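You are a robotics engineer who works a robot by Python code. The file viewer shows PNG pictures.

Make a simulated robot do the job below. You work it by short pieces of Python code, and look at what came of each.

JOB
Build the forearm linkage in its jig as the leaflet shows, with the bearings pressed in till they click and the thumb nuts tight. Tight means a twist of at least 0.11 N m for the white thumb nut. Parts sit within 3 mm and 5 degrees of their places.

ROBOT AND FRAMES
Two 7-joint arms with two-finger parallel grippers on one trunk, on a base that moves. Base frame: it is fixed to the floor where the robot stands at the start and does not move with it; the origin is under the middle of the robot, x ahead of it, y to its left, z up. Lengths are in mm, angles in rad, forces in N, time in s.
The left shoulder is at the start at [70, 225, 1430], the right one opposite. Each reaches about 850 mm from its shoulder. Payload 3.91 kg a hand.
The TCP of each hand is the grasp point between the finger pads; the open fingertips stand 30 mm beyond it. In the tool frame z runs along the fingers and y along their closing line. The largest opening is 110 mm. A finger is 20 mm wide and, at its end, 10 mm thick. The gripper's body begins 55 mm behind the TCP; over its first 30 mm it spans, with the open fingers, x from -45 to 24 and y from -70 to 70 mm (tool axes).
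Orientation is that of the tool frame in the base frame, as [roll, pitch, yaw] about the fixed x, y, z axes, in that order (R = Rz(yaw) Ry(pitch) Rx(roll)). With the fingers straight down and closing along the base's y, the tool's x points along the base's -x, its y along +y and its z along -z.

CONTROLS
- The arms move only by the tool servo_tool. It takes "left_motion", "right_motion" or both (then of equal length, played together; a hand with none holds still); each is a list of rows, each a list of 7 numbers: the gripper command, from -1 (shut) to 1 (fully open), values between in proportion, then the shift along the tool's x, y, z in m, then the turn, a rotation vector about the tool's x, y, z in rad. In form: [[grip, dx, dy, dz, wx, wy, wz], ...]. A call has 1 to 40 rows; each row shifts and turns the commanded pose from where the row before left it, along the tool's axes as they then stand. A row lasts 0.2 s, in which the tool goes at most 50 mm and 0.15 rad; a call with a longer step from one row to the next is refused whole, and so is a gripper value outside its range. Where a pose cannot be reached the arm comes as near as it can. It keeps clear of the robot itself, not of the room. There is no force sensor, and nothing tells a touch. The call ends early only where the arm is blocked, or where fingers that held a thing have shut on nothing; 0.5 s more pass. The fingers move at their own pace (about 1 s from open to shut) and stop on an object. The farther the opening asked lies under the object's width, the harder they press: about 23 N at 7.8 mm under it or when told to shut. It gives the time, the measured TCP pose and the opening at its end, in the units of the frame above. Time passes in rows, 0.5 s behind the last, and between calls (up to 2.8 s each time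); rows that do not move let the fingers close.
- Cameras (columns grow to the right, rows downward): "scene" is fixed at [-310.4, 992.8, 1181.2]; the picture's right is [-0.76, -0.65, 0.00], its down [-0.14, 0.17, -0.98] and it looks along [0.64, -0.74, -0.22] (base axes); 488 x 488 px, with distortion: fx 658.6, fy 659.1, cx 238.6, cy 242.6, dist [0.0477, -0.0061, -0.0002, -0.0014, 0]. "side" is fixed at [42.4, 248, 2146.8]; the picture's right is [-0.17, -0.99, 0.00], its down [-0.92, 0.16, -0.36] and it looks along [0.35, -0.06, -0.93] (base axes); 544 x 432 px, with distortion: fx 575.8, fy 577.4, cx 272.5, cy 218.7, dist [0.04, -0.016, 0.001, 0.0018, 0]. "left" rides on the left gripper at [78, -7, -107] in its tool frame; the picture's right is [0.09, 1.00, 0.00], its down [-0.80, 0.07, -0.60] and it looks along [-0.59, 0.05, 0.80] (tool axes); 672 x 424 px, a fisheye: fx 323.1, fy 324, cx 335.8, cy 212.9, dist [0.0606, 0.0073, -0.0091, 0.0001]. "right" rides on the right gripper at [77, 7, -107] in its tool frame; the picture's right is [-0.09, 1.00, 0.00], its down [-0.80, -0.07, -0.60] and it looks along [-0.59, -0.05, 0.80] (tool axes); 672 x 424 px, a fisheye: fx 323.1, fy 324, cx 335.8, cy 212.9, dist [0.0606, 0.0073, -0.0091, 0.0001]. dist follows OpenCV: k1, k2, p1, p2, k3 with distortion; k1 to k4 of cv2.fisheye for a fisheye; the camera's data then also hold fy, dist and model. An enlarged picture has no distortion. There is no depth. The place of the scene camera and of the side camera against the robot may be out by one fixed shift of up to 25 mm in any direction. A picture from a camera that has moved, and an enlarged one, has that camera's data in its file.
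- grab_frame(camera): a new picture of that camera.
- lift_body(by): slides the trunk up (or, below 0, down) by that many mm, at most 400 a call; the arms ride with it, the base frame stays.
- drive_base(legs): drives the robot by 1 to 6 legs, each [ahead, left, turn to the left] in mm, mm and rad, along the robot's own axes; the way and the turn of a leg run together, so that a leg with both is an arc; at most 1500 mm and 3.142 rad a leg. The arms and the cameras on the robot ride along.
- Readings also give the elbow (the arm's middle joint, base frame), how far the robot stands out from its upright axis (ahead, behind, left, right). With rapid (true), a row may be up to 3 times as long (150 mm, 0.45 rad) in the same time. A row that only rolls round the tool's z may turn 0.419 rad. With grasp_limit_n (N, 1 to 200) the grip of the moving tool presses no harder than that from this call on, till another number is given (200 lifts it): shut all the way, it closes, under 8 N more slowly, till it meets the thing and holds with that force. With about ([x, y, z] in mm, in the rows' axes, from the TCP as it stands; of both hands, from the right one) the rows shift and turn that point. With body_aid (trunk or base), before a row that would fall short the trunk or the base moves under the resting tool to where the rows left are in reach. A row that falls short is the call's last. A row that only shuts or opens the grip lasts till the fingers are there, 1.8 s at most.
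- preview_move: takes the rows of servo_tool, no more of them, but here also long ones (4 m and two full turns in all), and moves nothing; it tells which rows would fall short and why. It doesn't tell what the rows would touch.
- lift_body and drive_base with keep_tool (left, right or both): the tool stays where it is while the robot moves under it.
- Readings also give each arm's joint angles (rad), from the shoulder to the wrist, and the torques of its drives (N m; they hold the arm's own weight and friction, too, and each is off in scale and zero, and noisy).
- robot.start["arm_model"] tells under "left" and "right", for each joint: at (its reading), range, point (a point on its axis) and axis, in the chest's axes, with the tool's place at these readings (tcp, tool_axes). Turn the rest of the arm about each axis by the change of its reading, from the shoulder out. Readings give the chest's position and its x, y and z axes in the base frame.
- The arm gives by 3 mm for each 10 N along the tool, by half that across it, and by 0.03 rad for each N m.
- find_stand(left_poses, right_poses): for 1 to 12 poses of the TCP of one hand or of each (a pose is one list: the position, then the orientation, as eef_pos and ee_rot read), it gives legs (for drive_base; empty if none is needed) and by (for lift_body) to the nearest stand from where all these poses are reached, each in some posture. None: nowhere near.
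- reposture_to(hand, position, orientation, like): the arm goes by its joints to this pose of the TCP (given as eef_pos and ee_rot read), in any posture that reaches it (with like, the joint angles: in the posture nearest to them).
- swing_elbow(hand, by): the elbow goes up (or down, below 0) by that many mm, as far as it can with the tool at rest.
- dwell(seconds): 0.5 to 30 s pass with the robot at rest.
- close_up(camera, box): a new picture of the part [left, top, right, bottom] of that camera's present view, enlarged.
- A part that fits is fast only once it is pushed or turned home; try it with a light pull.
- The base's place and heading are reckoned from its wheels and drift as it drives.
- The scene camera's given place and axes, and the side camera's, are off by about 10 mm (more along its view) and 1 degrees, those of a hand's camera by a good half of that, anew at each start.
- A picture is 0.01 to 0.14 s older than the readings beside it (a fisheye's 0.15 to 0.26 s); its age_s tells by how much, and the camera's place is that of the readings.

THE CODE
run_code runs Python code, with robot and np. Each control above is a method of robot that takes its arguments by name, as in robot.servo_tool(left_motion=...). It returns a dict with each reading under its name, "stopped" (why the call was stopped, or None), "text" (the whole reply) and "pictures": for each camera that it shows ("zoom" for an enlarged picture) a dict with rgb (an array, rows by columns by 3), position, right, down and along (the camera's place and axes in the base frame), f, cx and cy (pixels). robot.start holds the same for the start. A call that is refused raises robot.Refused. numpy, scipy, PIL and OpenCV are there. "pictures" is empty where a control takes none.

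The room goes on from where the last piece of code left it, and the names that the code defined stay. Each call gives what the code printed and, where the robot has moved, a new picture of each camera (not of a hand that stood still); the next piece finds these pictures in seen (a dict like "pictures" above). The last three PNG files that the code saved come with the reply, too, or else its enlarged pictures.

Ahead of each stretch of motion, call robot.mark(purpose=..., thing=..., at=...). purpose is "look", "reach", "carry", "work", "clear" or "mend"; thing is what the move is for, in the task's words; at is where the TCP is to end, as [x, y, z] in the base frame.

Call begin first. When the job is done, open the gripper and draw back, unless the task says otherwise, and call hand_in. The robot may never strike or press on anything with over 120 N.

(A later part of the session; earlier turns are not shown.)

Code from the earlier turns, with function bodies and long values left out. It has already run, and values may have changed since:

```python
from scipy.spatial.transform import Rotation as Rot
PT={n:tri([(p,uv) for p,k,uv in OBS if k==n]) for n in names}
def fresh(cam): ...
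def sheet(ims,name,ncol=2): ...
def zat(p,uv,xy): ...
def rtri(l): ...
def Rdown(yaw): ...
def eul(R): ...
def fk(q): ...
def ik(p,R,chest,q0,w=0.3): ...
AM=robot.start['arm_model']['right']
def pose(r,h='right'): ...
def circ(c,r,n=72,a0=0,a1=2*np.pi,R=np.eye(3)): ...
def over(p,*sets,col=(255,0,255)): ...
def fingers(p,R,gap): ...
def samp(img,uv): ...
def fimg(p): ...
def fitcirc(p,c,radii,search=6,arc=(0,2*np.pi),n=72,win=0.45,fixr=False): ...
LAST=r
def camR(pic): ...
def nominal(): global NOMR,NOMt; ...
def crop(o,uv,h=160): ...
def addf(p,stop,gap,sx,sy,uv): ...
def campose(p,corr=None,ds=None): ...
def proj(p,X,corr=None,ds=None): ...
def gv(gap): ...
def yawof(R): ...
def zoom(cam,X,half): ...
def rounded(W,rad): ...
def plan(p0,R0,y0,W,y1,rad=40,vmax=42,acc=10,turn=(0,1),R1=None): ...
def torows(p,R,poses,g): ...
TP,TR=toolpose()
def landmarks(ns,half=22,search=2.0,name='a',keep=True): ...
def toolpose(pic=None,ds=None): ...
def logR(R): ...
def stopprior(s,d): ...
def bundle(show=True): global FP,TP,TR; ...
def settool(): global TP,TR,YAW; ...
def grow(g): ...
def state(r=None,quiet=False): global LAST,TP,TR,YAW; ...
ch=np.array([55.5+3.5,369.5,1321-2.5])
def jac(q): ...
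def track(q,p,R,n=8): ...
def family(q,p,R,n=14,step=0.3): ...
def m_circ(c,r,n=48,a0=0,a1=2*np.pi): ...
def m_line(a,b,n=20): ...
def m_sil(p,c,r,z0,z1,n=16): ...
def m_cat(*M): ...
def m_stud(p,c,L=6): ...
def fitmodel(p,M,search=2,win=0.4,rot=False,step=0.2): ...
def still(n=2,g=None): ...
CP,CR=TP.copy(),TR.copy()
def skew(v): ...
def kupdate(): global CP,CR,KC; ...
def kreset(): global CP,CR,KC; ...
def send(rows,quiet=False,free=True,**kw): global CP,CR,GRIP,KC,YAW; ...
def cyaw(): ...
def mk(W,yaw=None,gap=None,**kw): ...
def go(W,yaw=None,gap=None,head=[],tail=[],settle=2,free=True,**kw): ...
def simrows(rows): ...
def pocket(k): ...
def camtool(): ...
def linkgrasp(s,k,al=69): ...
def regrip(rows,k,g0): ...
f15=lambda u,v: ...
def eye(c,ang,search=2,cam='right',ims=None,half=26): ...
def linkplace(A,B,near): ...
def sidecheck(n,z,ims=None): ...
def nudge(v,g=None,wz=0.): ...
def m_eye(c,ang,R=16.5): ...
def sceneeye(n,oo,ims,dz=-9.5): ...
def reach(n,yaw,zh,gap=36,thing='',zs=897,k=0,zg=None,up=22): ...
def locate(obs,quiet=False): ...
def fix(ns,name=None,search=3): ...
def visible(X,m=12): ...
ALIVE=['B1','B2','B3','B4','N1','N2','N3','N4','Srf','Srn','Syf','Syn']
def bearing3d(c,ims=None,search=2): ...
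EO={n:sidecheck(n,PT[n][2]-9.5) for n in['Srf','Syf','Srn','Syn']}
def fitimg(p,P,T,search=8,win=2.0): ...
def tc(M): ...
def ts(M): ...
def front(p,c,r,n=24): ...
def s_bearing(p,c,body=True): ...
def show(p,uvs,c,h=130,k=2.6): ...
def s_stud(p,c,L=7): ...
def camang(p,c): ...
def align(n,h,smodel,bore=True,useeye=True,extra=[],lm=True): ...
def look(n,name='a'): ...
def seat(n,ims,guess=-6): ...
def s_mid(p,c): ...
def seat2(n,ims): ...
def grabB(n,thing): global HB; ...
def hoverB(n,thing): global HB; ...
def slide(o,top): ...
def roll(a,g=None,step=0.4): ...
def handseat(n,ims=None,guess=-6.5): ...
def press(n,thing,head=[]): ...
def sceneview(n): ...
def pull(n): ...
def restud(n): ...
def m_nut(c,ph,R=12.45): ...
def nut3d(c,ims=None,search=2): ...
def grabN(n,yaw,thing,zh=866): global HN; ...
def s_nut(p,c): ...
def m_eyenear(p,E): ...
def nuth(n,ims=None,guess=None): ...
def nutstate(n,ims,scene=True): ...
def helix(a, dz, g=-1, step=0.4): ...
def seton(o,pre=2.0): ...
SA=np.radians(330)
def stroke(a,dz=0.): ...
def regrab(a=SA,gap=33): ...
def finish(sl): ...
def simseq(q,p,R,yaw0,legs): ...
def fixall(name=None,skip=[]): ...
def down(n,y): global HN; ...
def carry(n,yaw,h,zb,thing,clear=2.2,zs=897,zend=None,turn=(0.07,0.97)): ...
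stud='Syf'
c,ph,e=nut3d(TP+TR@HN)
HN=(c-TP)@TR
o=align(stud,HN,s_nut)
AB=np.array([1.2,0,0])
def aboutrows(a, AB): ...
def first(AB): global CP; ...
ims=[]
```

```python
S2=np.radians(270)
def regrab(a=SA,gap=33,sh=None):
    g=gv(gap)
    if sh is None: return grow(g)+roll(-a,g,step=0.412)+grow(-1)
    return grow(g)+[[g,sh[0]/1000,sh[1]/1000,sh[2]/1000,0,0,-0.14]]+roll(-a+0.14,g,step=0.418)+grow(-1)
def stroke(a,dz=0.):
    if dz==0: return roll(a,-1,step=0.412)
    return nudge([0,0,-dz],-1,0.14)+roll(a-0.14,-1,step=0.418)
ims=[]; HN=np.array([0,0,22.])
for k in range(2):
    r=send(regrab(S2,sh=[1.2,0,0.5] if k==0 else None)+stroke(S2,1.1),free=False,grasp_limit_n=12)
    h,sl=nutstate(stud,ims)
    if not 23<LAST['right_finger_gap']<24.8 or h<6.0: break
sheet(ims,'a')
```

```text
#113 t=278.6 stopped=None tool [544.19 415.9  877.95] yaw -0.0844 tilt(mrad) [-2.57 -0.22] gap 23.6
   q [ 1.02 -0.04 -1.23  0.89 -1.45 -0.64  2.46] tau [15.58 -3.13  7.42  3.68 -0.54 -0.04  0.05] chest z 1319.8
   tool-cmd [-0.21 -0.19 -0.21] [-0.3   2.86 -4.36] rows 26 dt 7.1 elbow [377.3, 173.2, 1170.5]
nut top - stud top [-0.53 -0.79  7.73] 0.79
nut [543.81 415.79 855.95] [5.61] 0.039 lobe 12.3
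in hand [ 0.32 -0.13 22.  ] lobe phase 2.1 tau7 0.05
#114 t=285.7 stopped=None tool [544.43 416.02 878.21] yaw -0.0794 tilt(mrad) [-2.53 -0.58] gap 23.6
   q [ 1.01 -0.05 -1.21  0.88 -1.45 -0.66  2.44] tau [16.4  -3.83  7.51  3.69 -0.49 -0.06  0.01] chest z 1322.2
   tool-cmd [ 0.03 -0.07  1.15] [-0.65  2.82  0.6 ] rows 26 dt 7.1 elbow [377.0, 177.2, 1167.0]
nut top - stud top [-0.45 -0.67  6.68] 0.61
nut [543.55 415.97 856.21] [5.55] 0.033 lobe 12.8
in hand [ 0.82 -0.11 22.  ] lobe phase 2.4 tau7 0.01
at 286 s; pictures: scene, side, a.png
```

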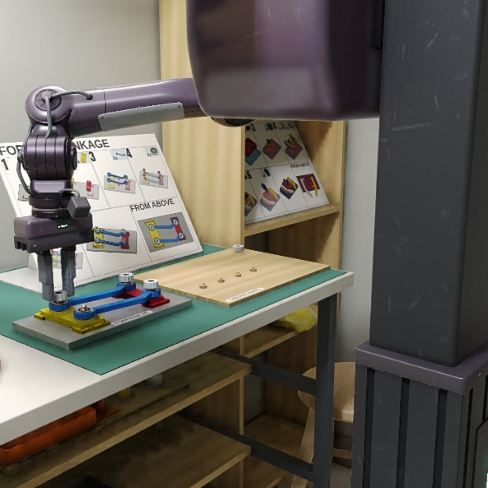

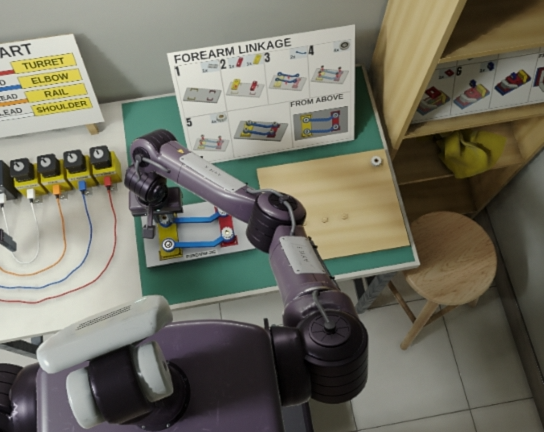

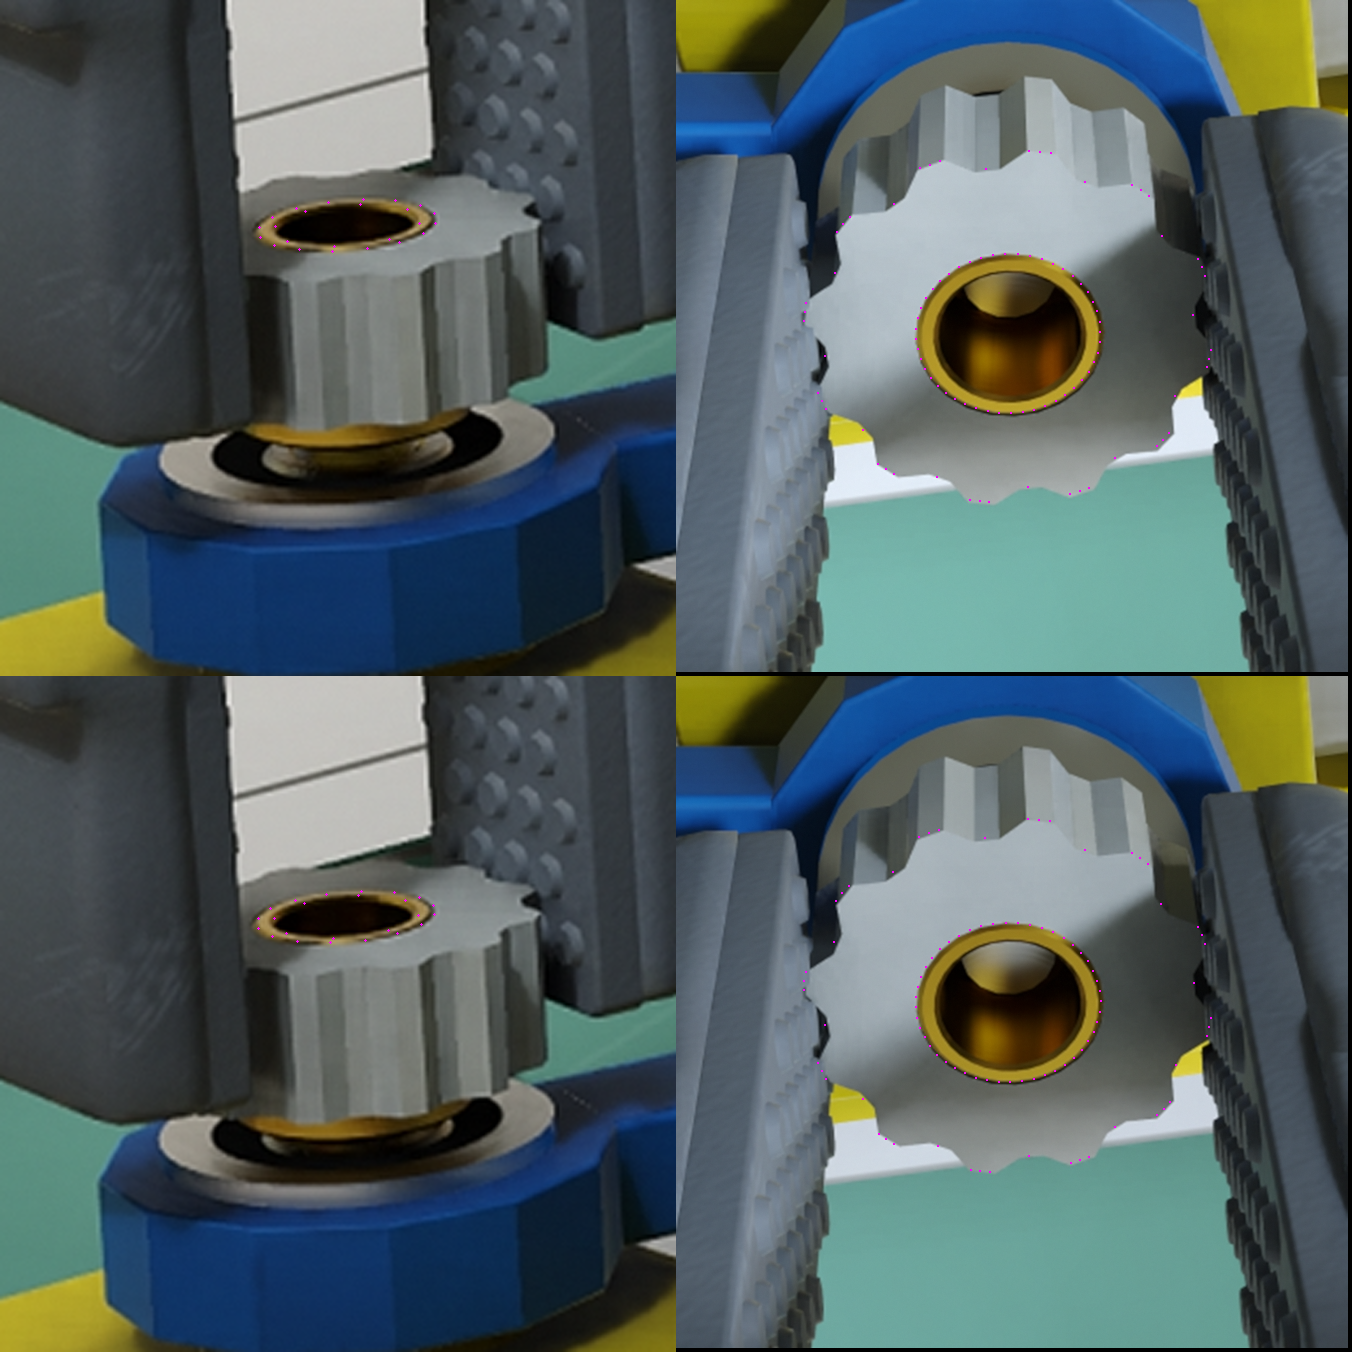

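```python
ims=[]
r=send(regrab(S2,sh=[0,0,0.6])+stroke(np.radians(198),1.7)+roll(np.radians(35),-1,step=0.21),free=False,grasp_limit_n=200)
h,sl=nutstate(stud,ims); sheet(ims,'a')
```

```text
#115 t=292.5 stopped=None tool [544.72 415.85 876.07] yaw 0.5725 tilt(mrad) [-2.67  0.43] gap 24.2
   q [ 1.05 -0.04 -1.31  0.89 -1.42 -0.57  1.82] tau [16.3  -2.23  7.71  2.63 -0.08 -0.36  0.2 ] chest z 1322.6
   tool-cmd [ 0.32 -0.25  1.31] [0.36 2.96 6.74] rows 26 dt 6.8 elbow [380.8, 179.4, 1175.7]
nut top - stud top [-0.23 -0.34  5.73] 0.69
nut [545.46 416.3  854.07] [5.67] 0.025 lobe 6.8
in hand [-0.9  -0.06 22.  ] lobe phase -11.0 tau7 0.2
at 292 s; pictures: scene, right, side, a.png
```

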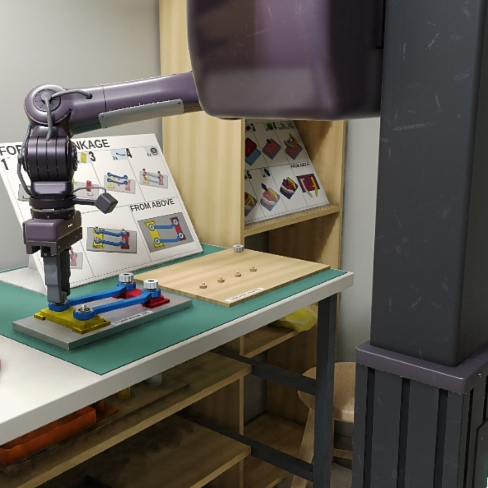

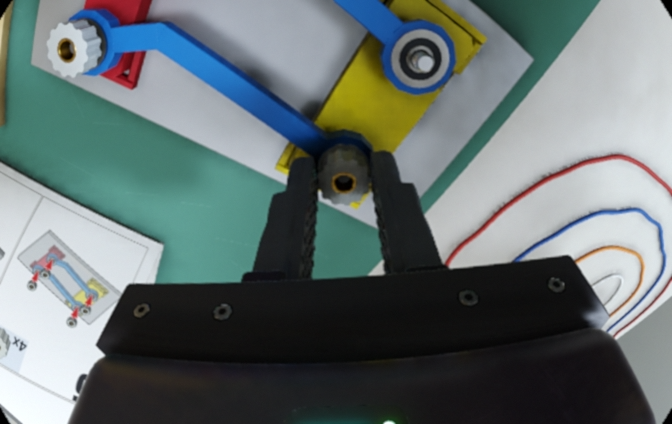

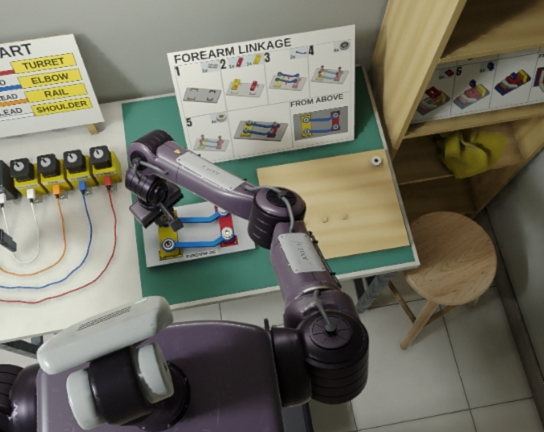

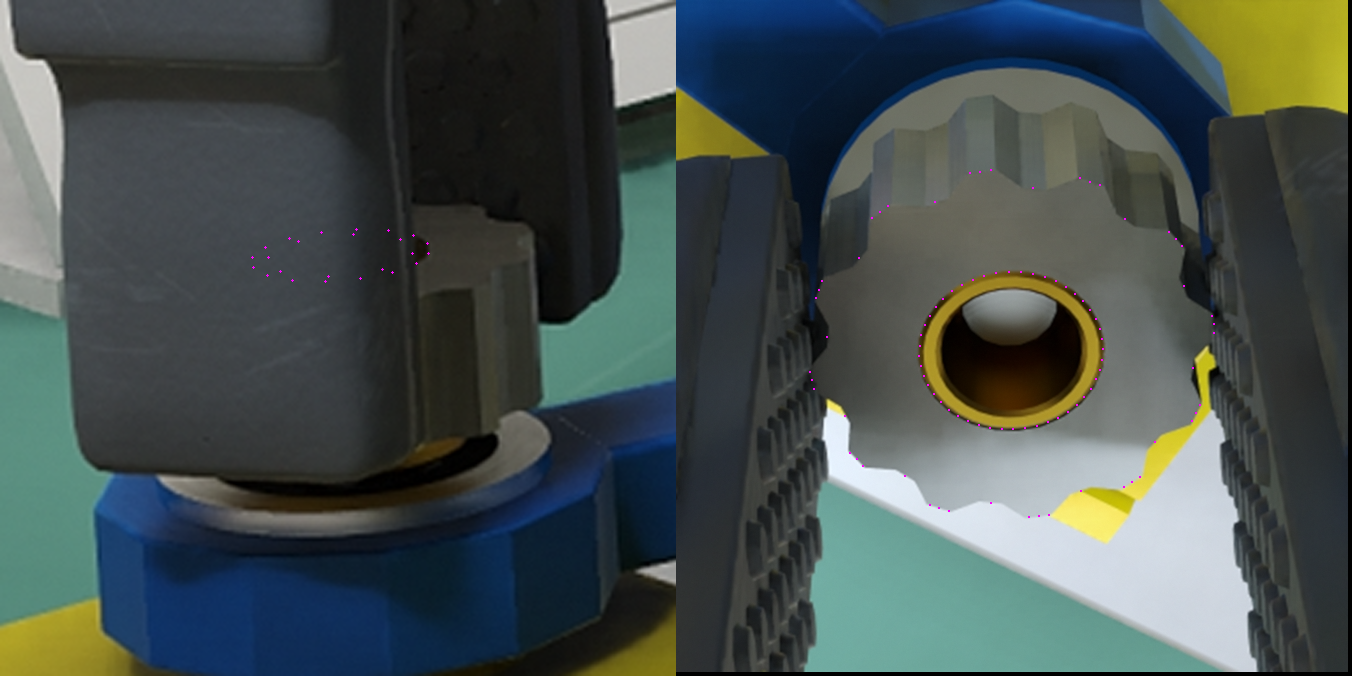

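```python
h,sl=finish(sl)
q0=np.array(LAST['right_joint angles'])
c=PT['N1']; S=PT['Syn']
for yy in [-24,6,156,186,216,246,276]:
    print(yy)
    try: simseq(q0,CP.copy(),CR.copy(),cyaw(),[([[CP[0],CP[1],904],[c[0],c[1],899],[c[0],c[1],866]],np.radians(yy),dict(rad=[(16,45),(24,45)],turn=(0.05,0.8),vmax=44,acc=11)),([c+[0,0,21.7]],np.radians(yy),dict(vmax=10,acc=5))])
    except Exception as e: print(e)
print(ch,AM['point'])
```

```text
#116 t=293.2 stopped=None tool [543.92 416.09 877.05] yaw 0.3005 tilt(mrad) [-6.39 -1.34] gap 23.4
   q [ 1.02 -0.05 -1.25  0.88 -1.44 -0.62  2.07] tau [16.18 -2.12  7.45  2.18  0.01 -0.47  0.39] chest z 1322.6
   tool-cmd [-0.48 -0.01  2.29] [-1.37  6.69 13.76] rows 2 dt 0.7 elbow [377.4, 174.0, 1169.8]
nut top - stud top [-0.19 -0.28  5.8 ] 0.81
nut [545.08 416.64 855.05] [5.53] 0.043 lobe 7.4
in hand [-1.42  0.17 21.99] lobe phase 5.2 tau7 0.39
yaw lag mrad 13.758159189916242
-24
18 end [ 1.15  0.52 -0.61 -0.   -1.1  -0.69  1.12] margin [ 1.78  0.35  1.32 -0.04 -0.1   1.32  0.78] err 0.0
4 end [ 1.09  0.51 -0.4  -0.01 -0.94 -0.82  0.93] margin [ 1.82  0.91  1.99 -0.04  0.39  1.18  1.91] err 0.0
6
18 end [ 1.15  0.52 -0.61 -0.   -1.1  -0.69  0.59] margin [ 1.76  0.35  1.32 -0.04 -0.1   1.32  0.85] err 0.0
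4 end [ 1.09  0.51 -0.4  -0.01 -0.94 -0.82  0.41] margin [ 1.82  0.91  1.99 -0.04  0.39  1.18  2.44] err 0.0
156
27 end [ 1.24  0.48 -2.02  0.2  -1.11  0.5  -1.25] margin [ 1.71  0.35  0.54  0.15 -0.07  1.38  0.89] err 0.0
4 end [ 1.21  0.45 -2.24  0.2  -0.96  0.67 -1.06] margin [1.73 0.85 0.33 0.17 0.37 1.34 1.78] err 0.0
186
32 end [ 1.24  0.48 -2.02  0.2  -1.11  0.5  -1.77] margin [ 1.68  0.35  0.54  0.15 -0.07  1.38  0.87] err 0.0
4 end [ 1.21  0.45 -2.24  0.2  -0.96  0.67 -1.59] margin [1.73 0.85 0.33 0.17 0.37 1.34 1.26] err 0.0
216
37 end [ 1.24  0.48 -2.02  0.21 -1.11  0.5  -2.29] margin [ 1.65  0.35  0.54  0.17 -0.07  1.38  0.65] err 0.0
4 end [ 1.21  0.45 -2.24  0.2  -0.96  0.67 -2.11] margin [1.73 0.85 0.33 0.17 0.37 1.34 0.73] err 0.0
246
too long
276
too long
[  59.   369.5 1318.5] [[64.6, -155.7, 0.4], [64.6, -225.7, 0.3], [95.5, -242.6, -82.5], [184.6, -289.2, -267.9], [444.1, -403.0, -231.4], [504.4, -445.1, -216.5], [504.7, -445.0, -271.5]]
at 293 s; pictures: scene, right, side, a.png
```

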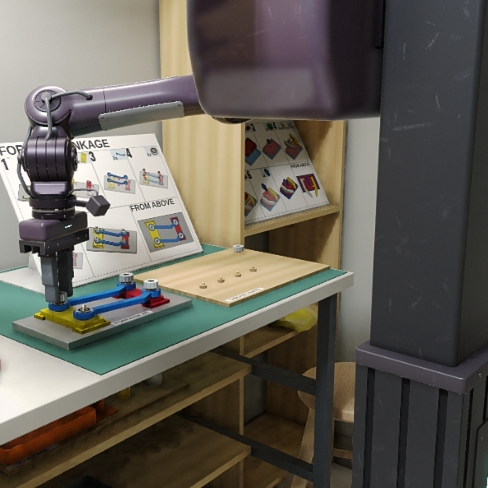

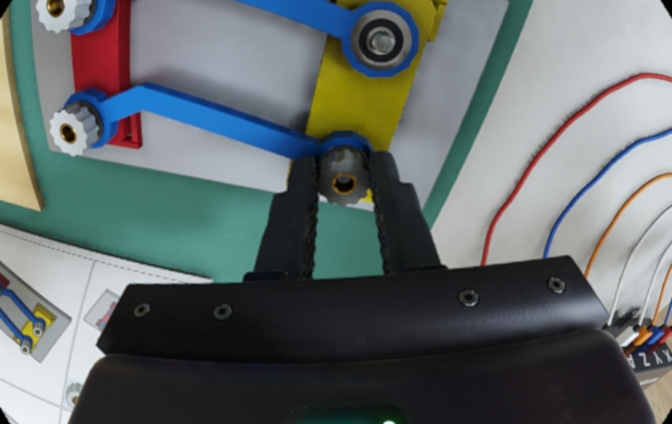

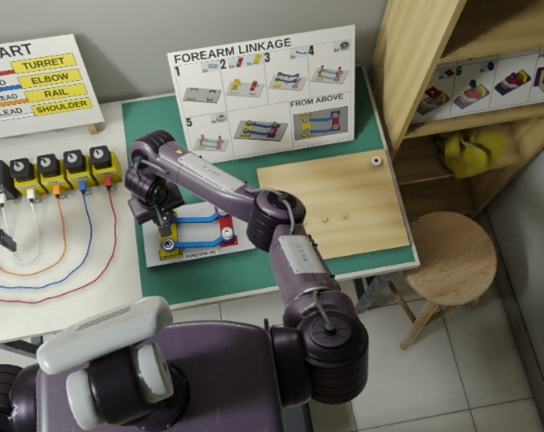

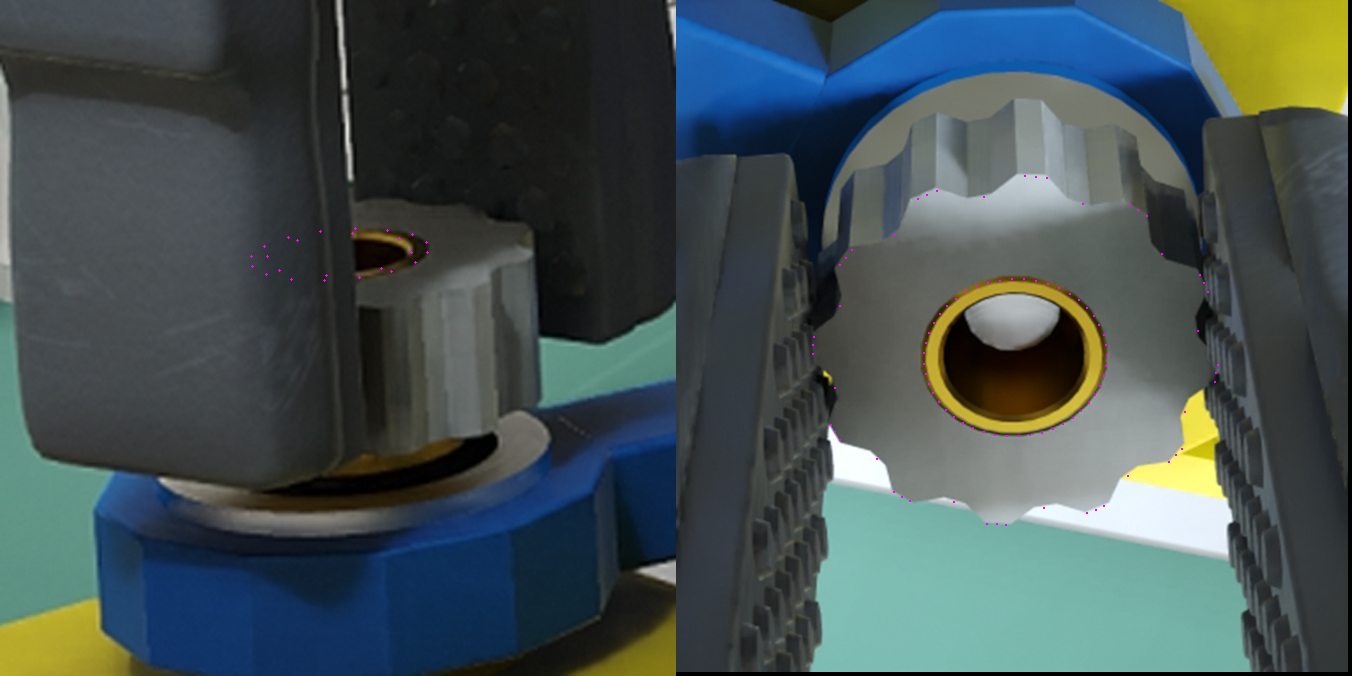

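```python
E1=np.array([[672,-178,z] for z in np.arange(810,1300,15.)]); E2=E1+[0,-18,0]
c=PT['N1']; Rg=Rdown(np.radians(-54))
body=np.array([c+[0,0,21.7]+Rg@[x,y,z] for z in [-55,-85] for x,y in [(-45,v) for v in np.linspace(-70,70,15)]+[(24,v) for v in np.linspace(-70,70,15)]])
pa=zoom('side',np.array([672,-178,980.]),170); pb=zoom('scene',np.array([672,-178,980.]),200)
sheet([over(pa,E1,E2,body),over(pb,E1,E2,body)],'a')
rows=mk([[CP[0],CP[1],904],[c[0],c[1],899],[c[0],c[1],843.5]],np.radians(-54),34,rad=[(16,45),(24,45)],turn=(0.05,0.8),vmax=44,acc=9)
print(len(rows),robot.preview_move(right_motion=rows)['text'])
rows=mk([[CP[0],CP[1],904],[c[0]+12,c[1]-6,899],[c[0]+12,c[1]-6,843.5]],np.radians(-54),34,rad=[(16,45),(24,45)],turn=(0.05,0.8),vmax=44,acc=9)
print(len(rows),robot.preview_move(right_motion=rows)['text'])
Q=simrows(rows); print(fk(Q[-1])[2]+ch)
```

```text
19 every row is in reach
19 every row is in reach
sim end [ 1.06  0.5  -0.13  0.02 -0.7  -1.    1.18] margin [ 1.76  0.35  1.32 -0.08 -0.11  1.    0.52]
[[ 123.6   213.8  1318.9 ]
 [ 123.64  143.8  1318.82]
 [ 192.53  100.49 1280.41]
 [ 364.07    1.76 1207.55]
 [ 574.93 -137.09 1073.82]
 [ 636.51 -122.5  1033.5 ]
 [ 636.42 -122.49  978.5 ]]
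at 293 s; pictures: scene, side, a.png
```

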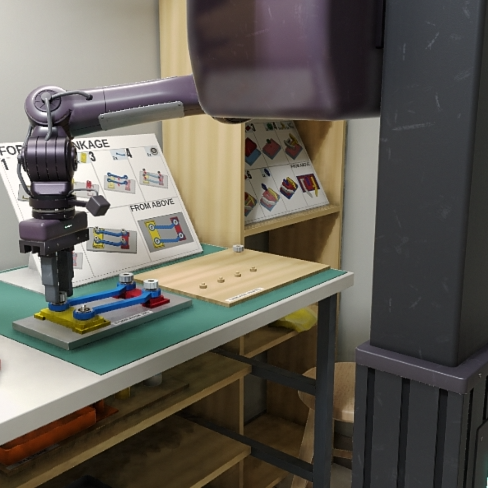

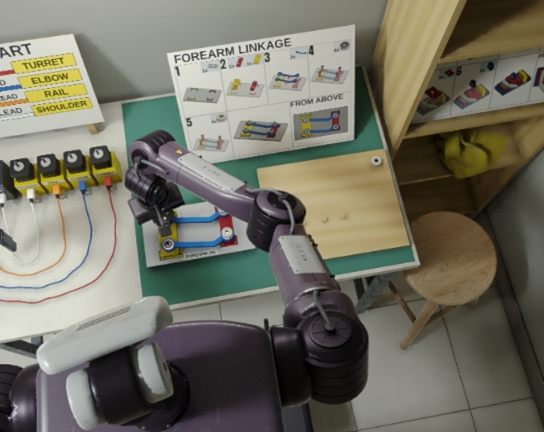

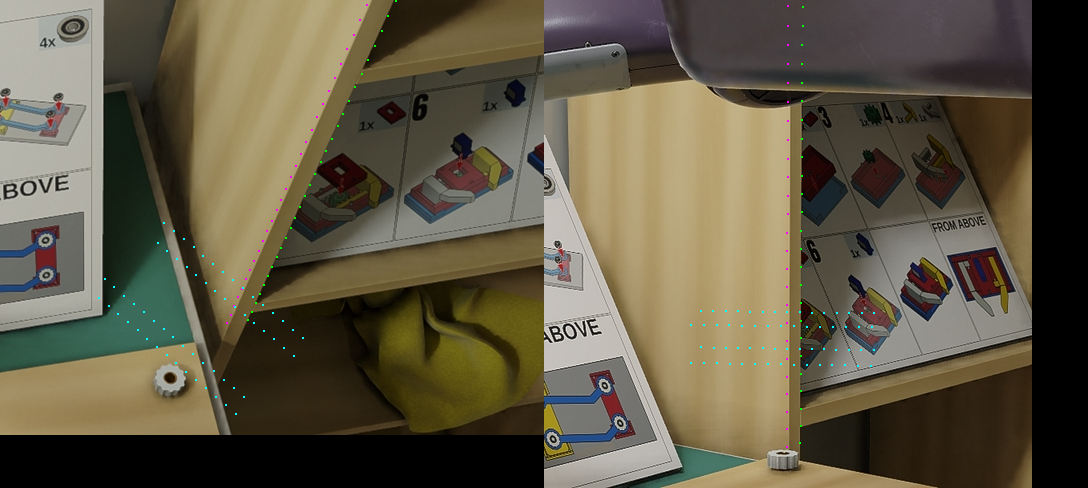

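```python
robot.mark(purpose='clear',thing='third thumb nut',at=[float(CP[0]),float(CP[1]),904.])
r=send(grow(gv(34)),free=False)
n='N1'; yaw=np.radians(-54); c=PT[n]
robot.mark(purpose='reach',thing='fourth thumb nut',at=[c[0],c[1],c[2]+22])
rows=mk([[CP[0],CP[1],905],[c[0],c[1],897],[c[0],c[1],866]],yaw,34,rad=[(16,45),(28,70)],turn=(0.05,0.75),vmax=42,acc=8); simrows(rows)
r=send(rows+still(3,gv(34)),grasp_limit_n=200); _=fixall()
ims=[]; c,ph,e=nut3d(PT[n],ims)
ims+=[zoom('side',np.array([640,-140,950.]),170)['rgb'],zoom('scene',PT[n]+[0,0,15],50)['rgb']]; sheet(ims,'a')
```

```text
#117 t=294.1 stopped=None tool [545.19 412.95 875.07] yaw 0.2899 tilt(mrad) [-0.04  2.75] gap 33.6
   q [ 1.02 -0.04 -1.25  0.9  -1.43 -0.63  2.08] tau [16.24 -4.25  8.11  4.38 -0.29 -0.05  0.03] chest z 1321.2
   tool-cmd [ 0.79 -3.14  0.31] [2.68 0.32 3.19] rows 1 dt 0.9 elbow [379.6, 173.1, 1173.3]
sim end [ 1.16  0.52 -0.61 -0.02 -1.09 -0.69  1.63] margin [ 1.77  0.35  1.32 -0.06 -0.12  1.32  0.36]
#118 t=298.9 stopped=None tool [ 626.59 -119.06  866.12] yaw -0.9420 tilt(mrad) [-0.16  0.65] gap 33.6
   q [ 1.26  0.52 -2.05  0.27 -1.09  0.5   2.46] tau [17.6   2.58  3.68 -4.72 -0.2   0.06  0.05] chest z 1321.0
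   tool-cmd [ 2.2  -2.51  0.12] [0.65 0.16 0.48] rows 22 dt 4.8 elbow [377.0, 10.6, 1231.4]
N1 [-0.39 -1.08  0.  ] [5.65] 0.02
res [ 0.33 -0.32]
tool [ 627.04 -118.15  865.84] yaw -0.9417 tilt [-0.08  1.06] tool-cmd [ 1.65 -0.72 -0.22] [1.09 0.11 0.06]
nut [ 624.39 -116.6   822.7 ] [5.65] 0.014 lobe -10.6
at 299 s; pictures: scene, right, side, a.png
```

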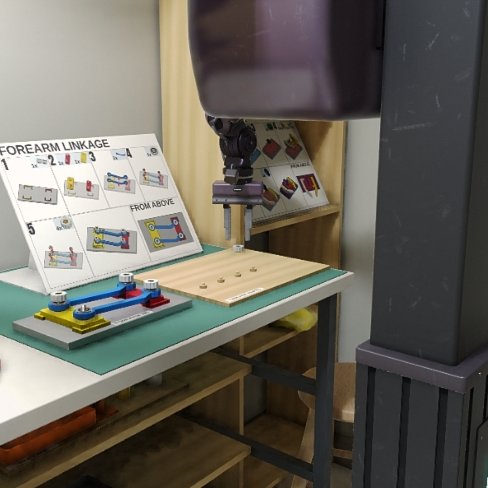

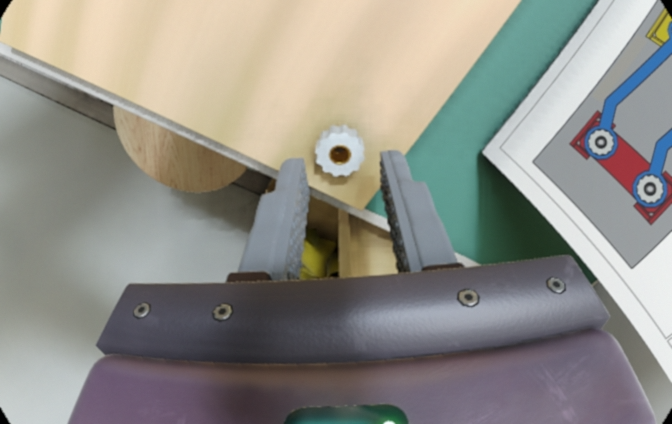

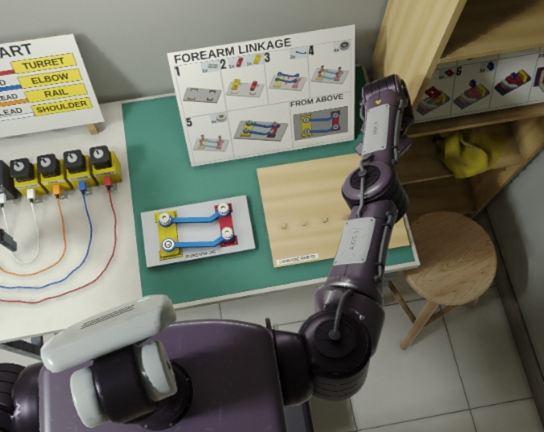

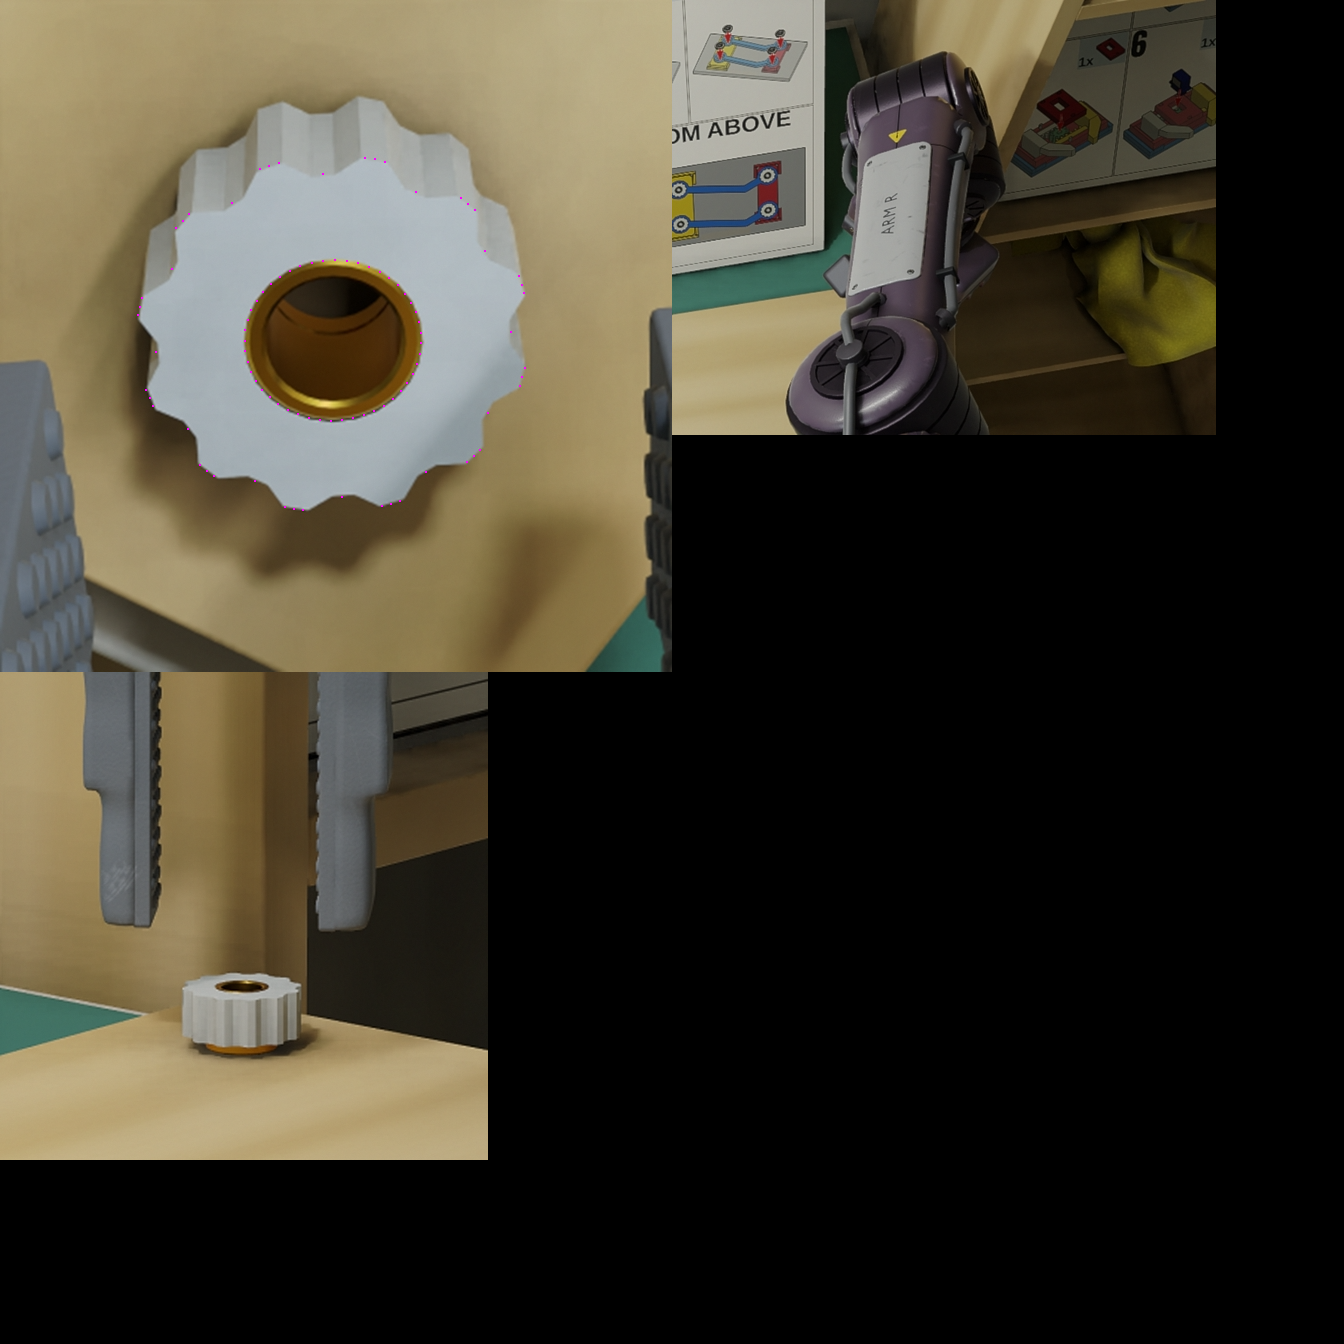

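```python
ims=[]
def down(n,y,dz=21.7):
    global HN
    off=(TP-CP)*0.5
    r=send(mk([PT[n]+[0,0,dz]-off],y,vmax=10,acc=5)+grow(-1),free=False)
    ALIVE.remove(n); _=fixall(); c,ph,e=nut3d(PT[n],ims); HN=(c-TP)@TR; print('in hand',HN)
    z1=zoom('scene',PT[n],42); ims.append(over(z1,fingers(TP,TR,LAST['right_finger_gap']),PT[n]))
down(n,np.radians(-55.5))
for k in ['Syn']:
    restud(k); EO[k]=sidecheck(k,PT[k][2]-9.5)
print(nuth('Syf',ims,guess=5.8)); sheet(ims,'c')
```

```text
#119 t=300.9 stopped=None tool [ 625.85 -117.44  844.92] yaw -0.9684 tilt(mrad) [-1.    0.44] gap 23.6
   q [ 1.23  0.48 -2.22  0.25 -0.95  0.64  2.63] tau [18.02  2.65  3.18 -5.48 -0.24  0.    0.  ] chest z 1319.0
   tool-cmd [ 2.28 -1.25  0.41] [0.44 1.   0.23] rows 5 dt 2.0 elbow [373.5, 20.5, 1216.6]
nut [ 625.73 -117.33  822.7 ] [5.71] 0.014 lobe -9.7
in hand [ 0.13 -0.02 22.22]
Syn moved [ 0.06 -0.01] [3.06] 0.038
Syn stud [0.11 0.05] eye-stud [-0.25 -0.33] 0.044 0.123
nut top - stud top [-0.14 -0.2   5.77] 0.56
5.770681829479599
at 301 s; pictures: scene, right, side, c.png
```

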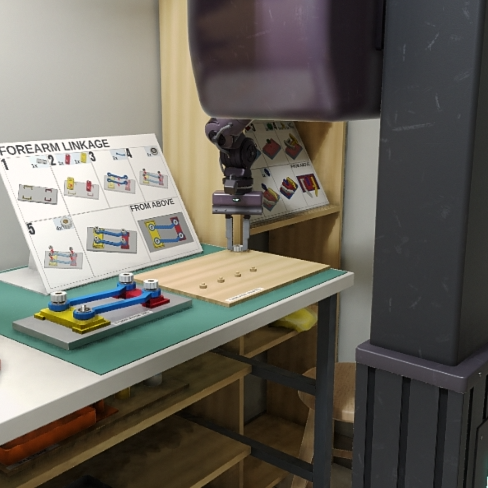

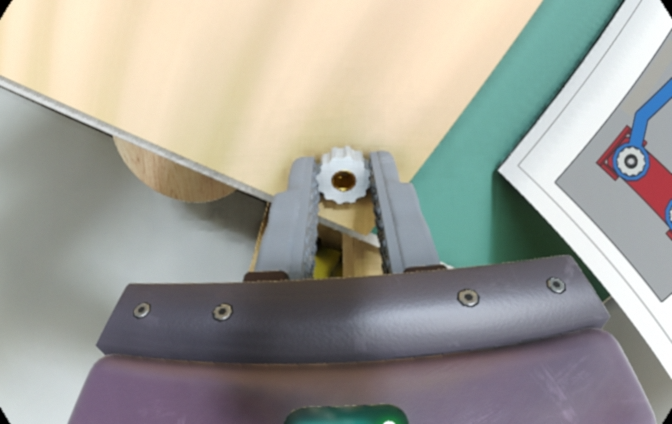

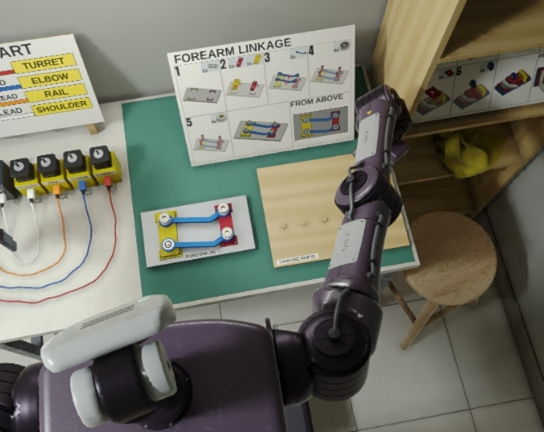

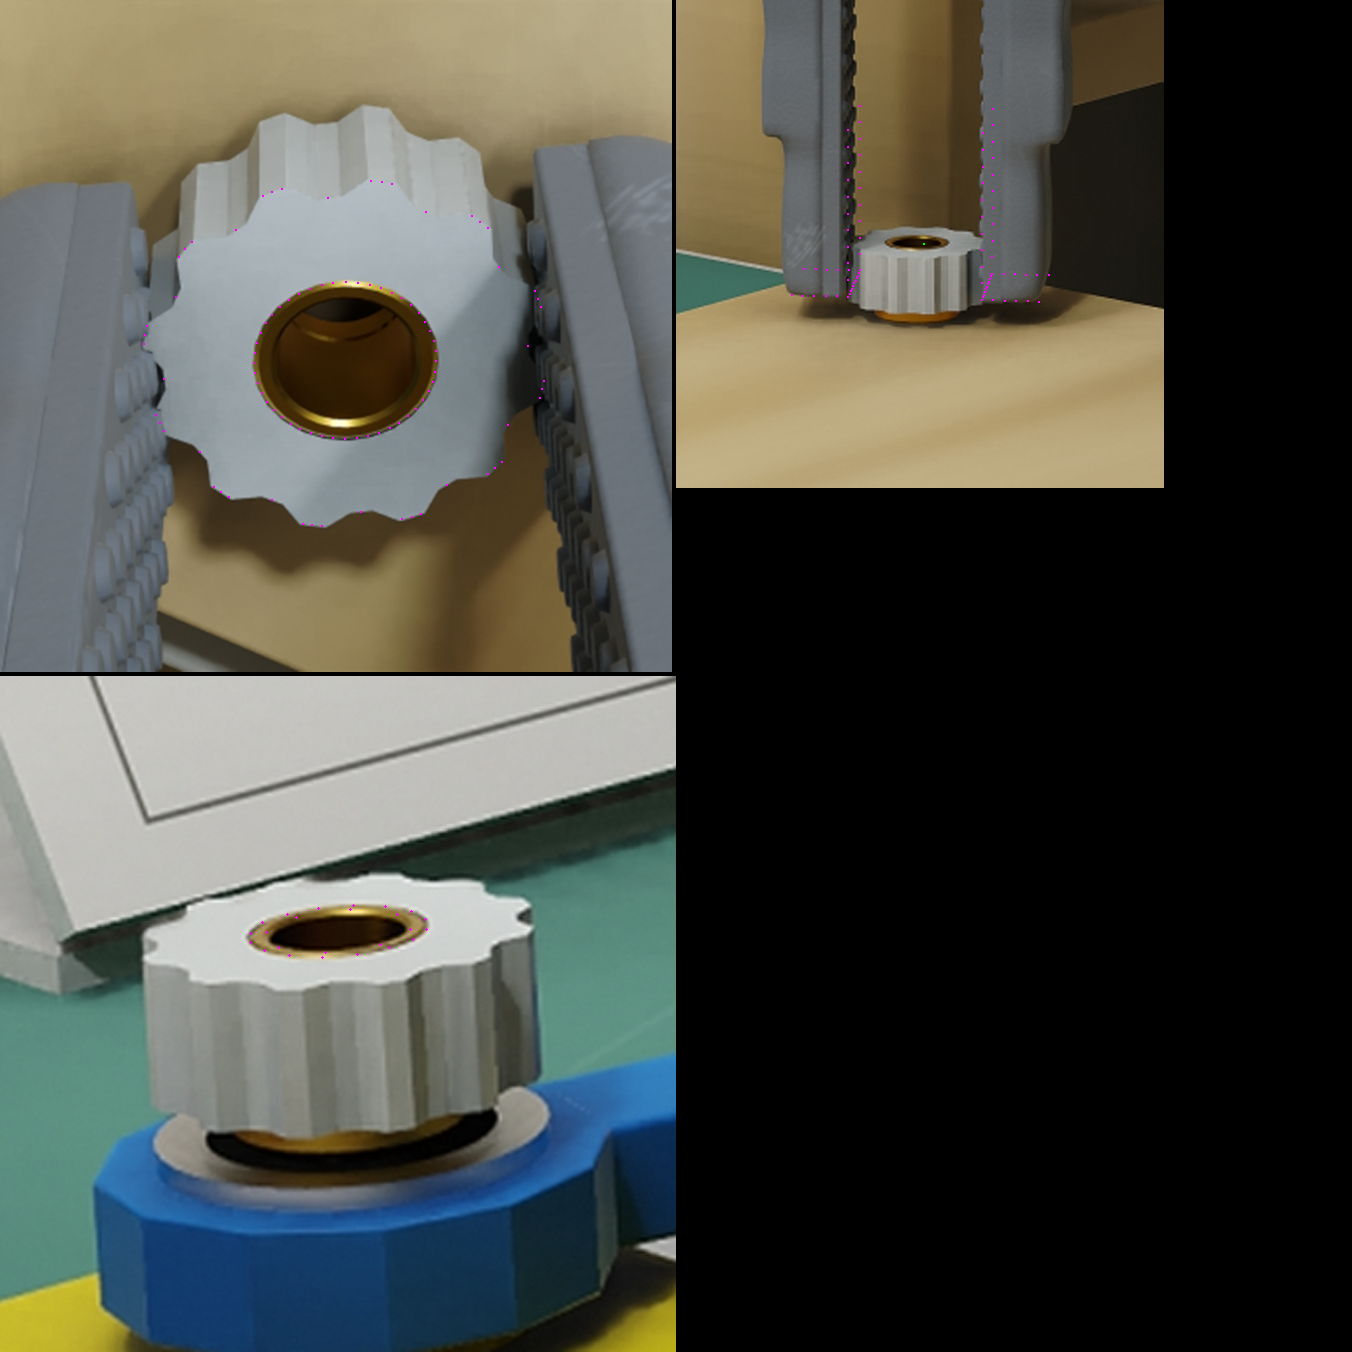

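```python
stud='Syn'; yw=2.51
t=PT[stud]+[0,0,16.2]-Rdown(yw)@HN
pl=plan(CP,CR,cyaw(),[[CP[0],CP[1],904],[t[0],t[1],904],t],yw,rad=[(42,50),(904-t[2]-2,35)],turn=(0.15,0.97),vmax=42,acc=9)
B=np.array([[x,y,-70] for x in [-48,26] for y in np.linspace(-73,73,21)]+[[105,y,-107] for y in [-25,0,35]])
def shelfd(P): return np.hypot(np.maximum(0,672-P[:,0]),np.maximum(0,P[:,1]+178)).min()
cl=[shelfd(p+B@R.T) for p,R in pl]; print(len(pl),np.round(cl[:14]),'max x',max((p+B@R.T)[:,0].max() for p,R in pl))
assert min(cl)>25
r=carry(stud,yw,HN,13.2,'fourth thumb nut',clear=3.0,zs=904,zend=PT[stud][2]+31.5,turn=(0.15,0.97))
c,ph,e=nut3d(TP+TR@HN); HN=(c-TP)@TR; print(HN)
o=align(stud,HN,s_nut)
print([l for l in LAST['text'].split('\n') if 'allow' in l])
```

```text
34 [ 30.  30.  31.  34.  45.  63.  81.  96. 104. 113. 127. 144. 165. 189.] max x 710.9111344844976
sim end [ 1.56 -0.07 -2.16  1.39 -0.99  0.09  0.55] margin [1.38 0.33 0.37 0.22 0.28 1.39 0.38]
#120 t=308.5 stopped=None tool [479.43 415.66 886.86] yaw 2.5053 tilt(mrad) [0.77 1.11] gap 23.6
   q [ 1.58 -0.06 -2.16  1.42 -0.99  0.08  0.57] tau [15.86  0.    9.16 -1.21 -0.22  0.01  0.08] chest z 1316.5
   tool-cmd [-2.62  0.51 -0.38] [ 1.11 -0.76 -4.65] rows 38 dt 7.6 elbow [418.0, 176.9, 1309.7]
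nut [479.62 415.6  864.64] [5.69] 0.017 lobe 9.3
[ 0.2  -0.03 22.22]
scene stud [0.92 1.25] 1.01 part [ 3.68 -3.4 ] 0.79
eye [-0.04  0.12  0.  ] 0.041
res [-0.32  0.17  0.15 -0.08]
tool [479.43 414.96 887.27] yaw 2.5056 tilt [0.47 0.85] tool-cmd [-1.64 -0.3   0.18] [ 0.91 -0.29 -5.11]
offset [-2.96 -0.2  16.23]
["right joints allow a turn about the tool's z of: [2.793, -3.84]"]
at 309 s; pictures: scene, right, side, a.png
```

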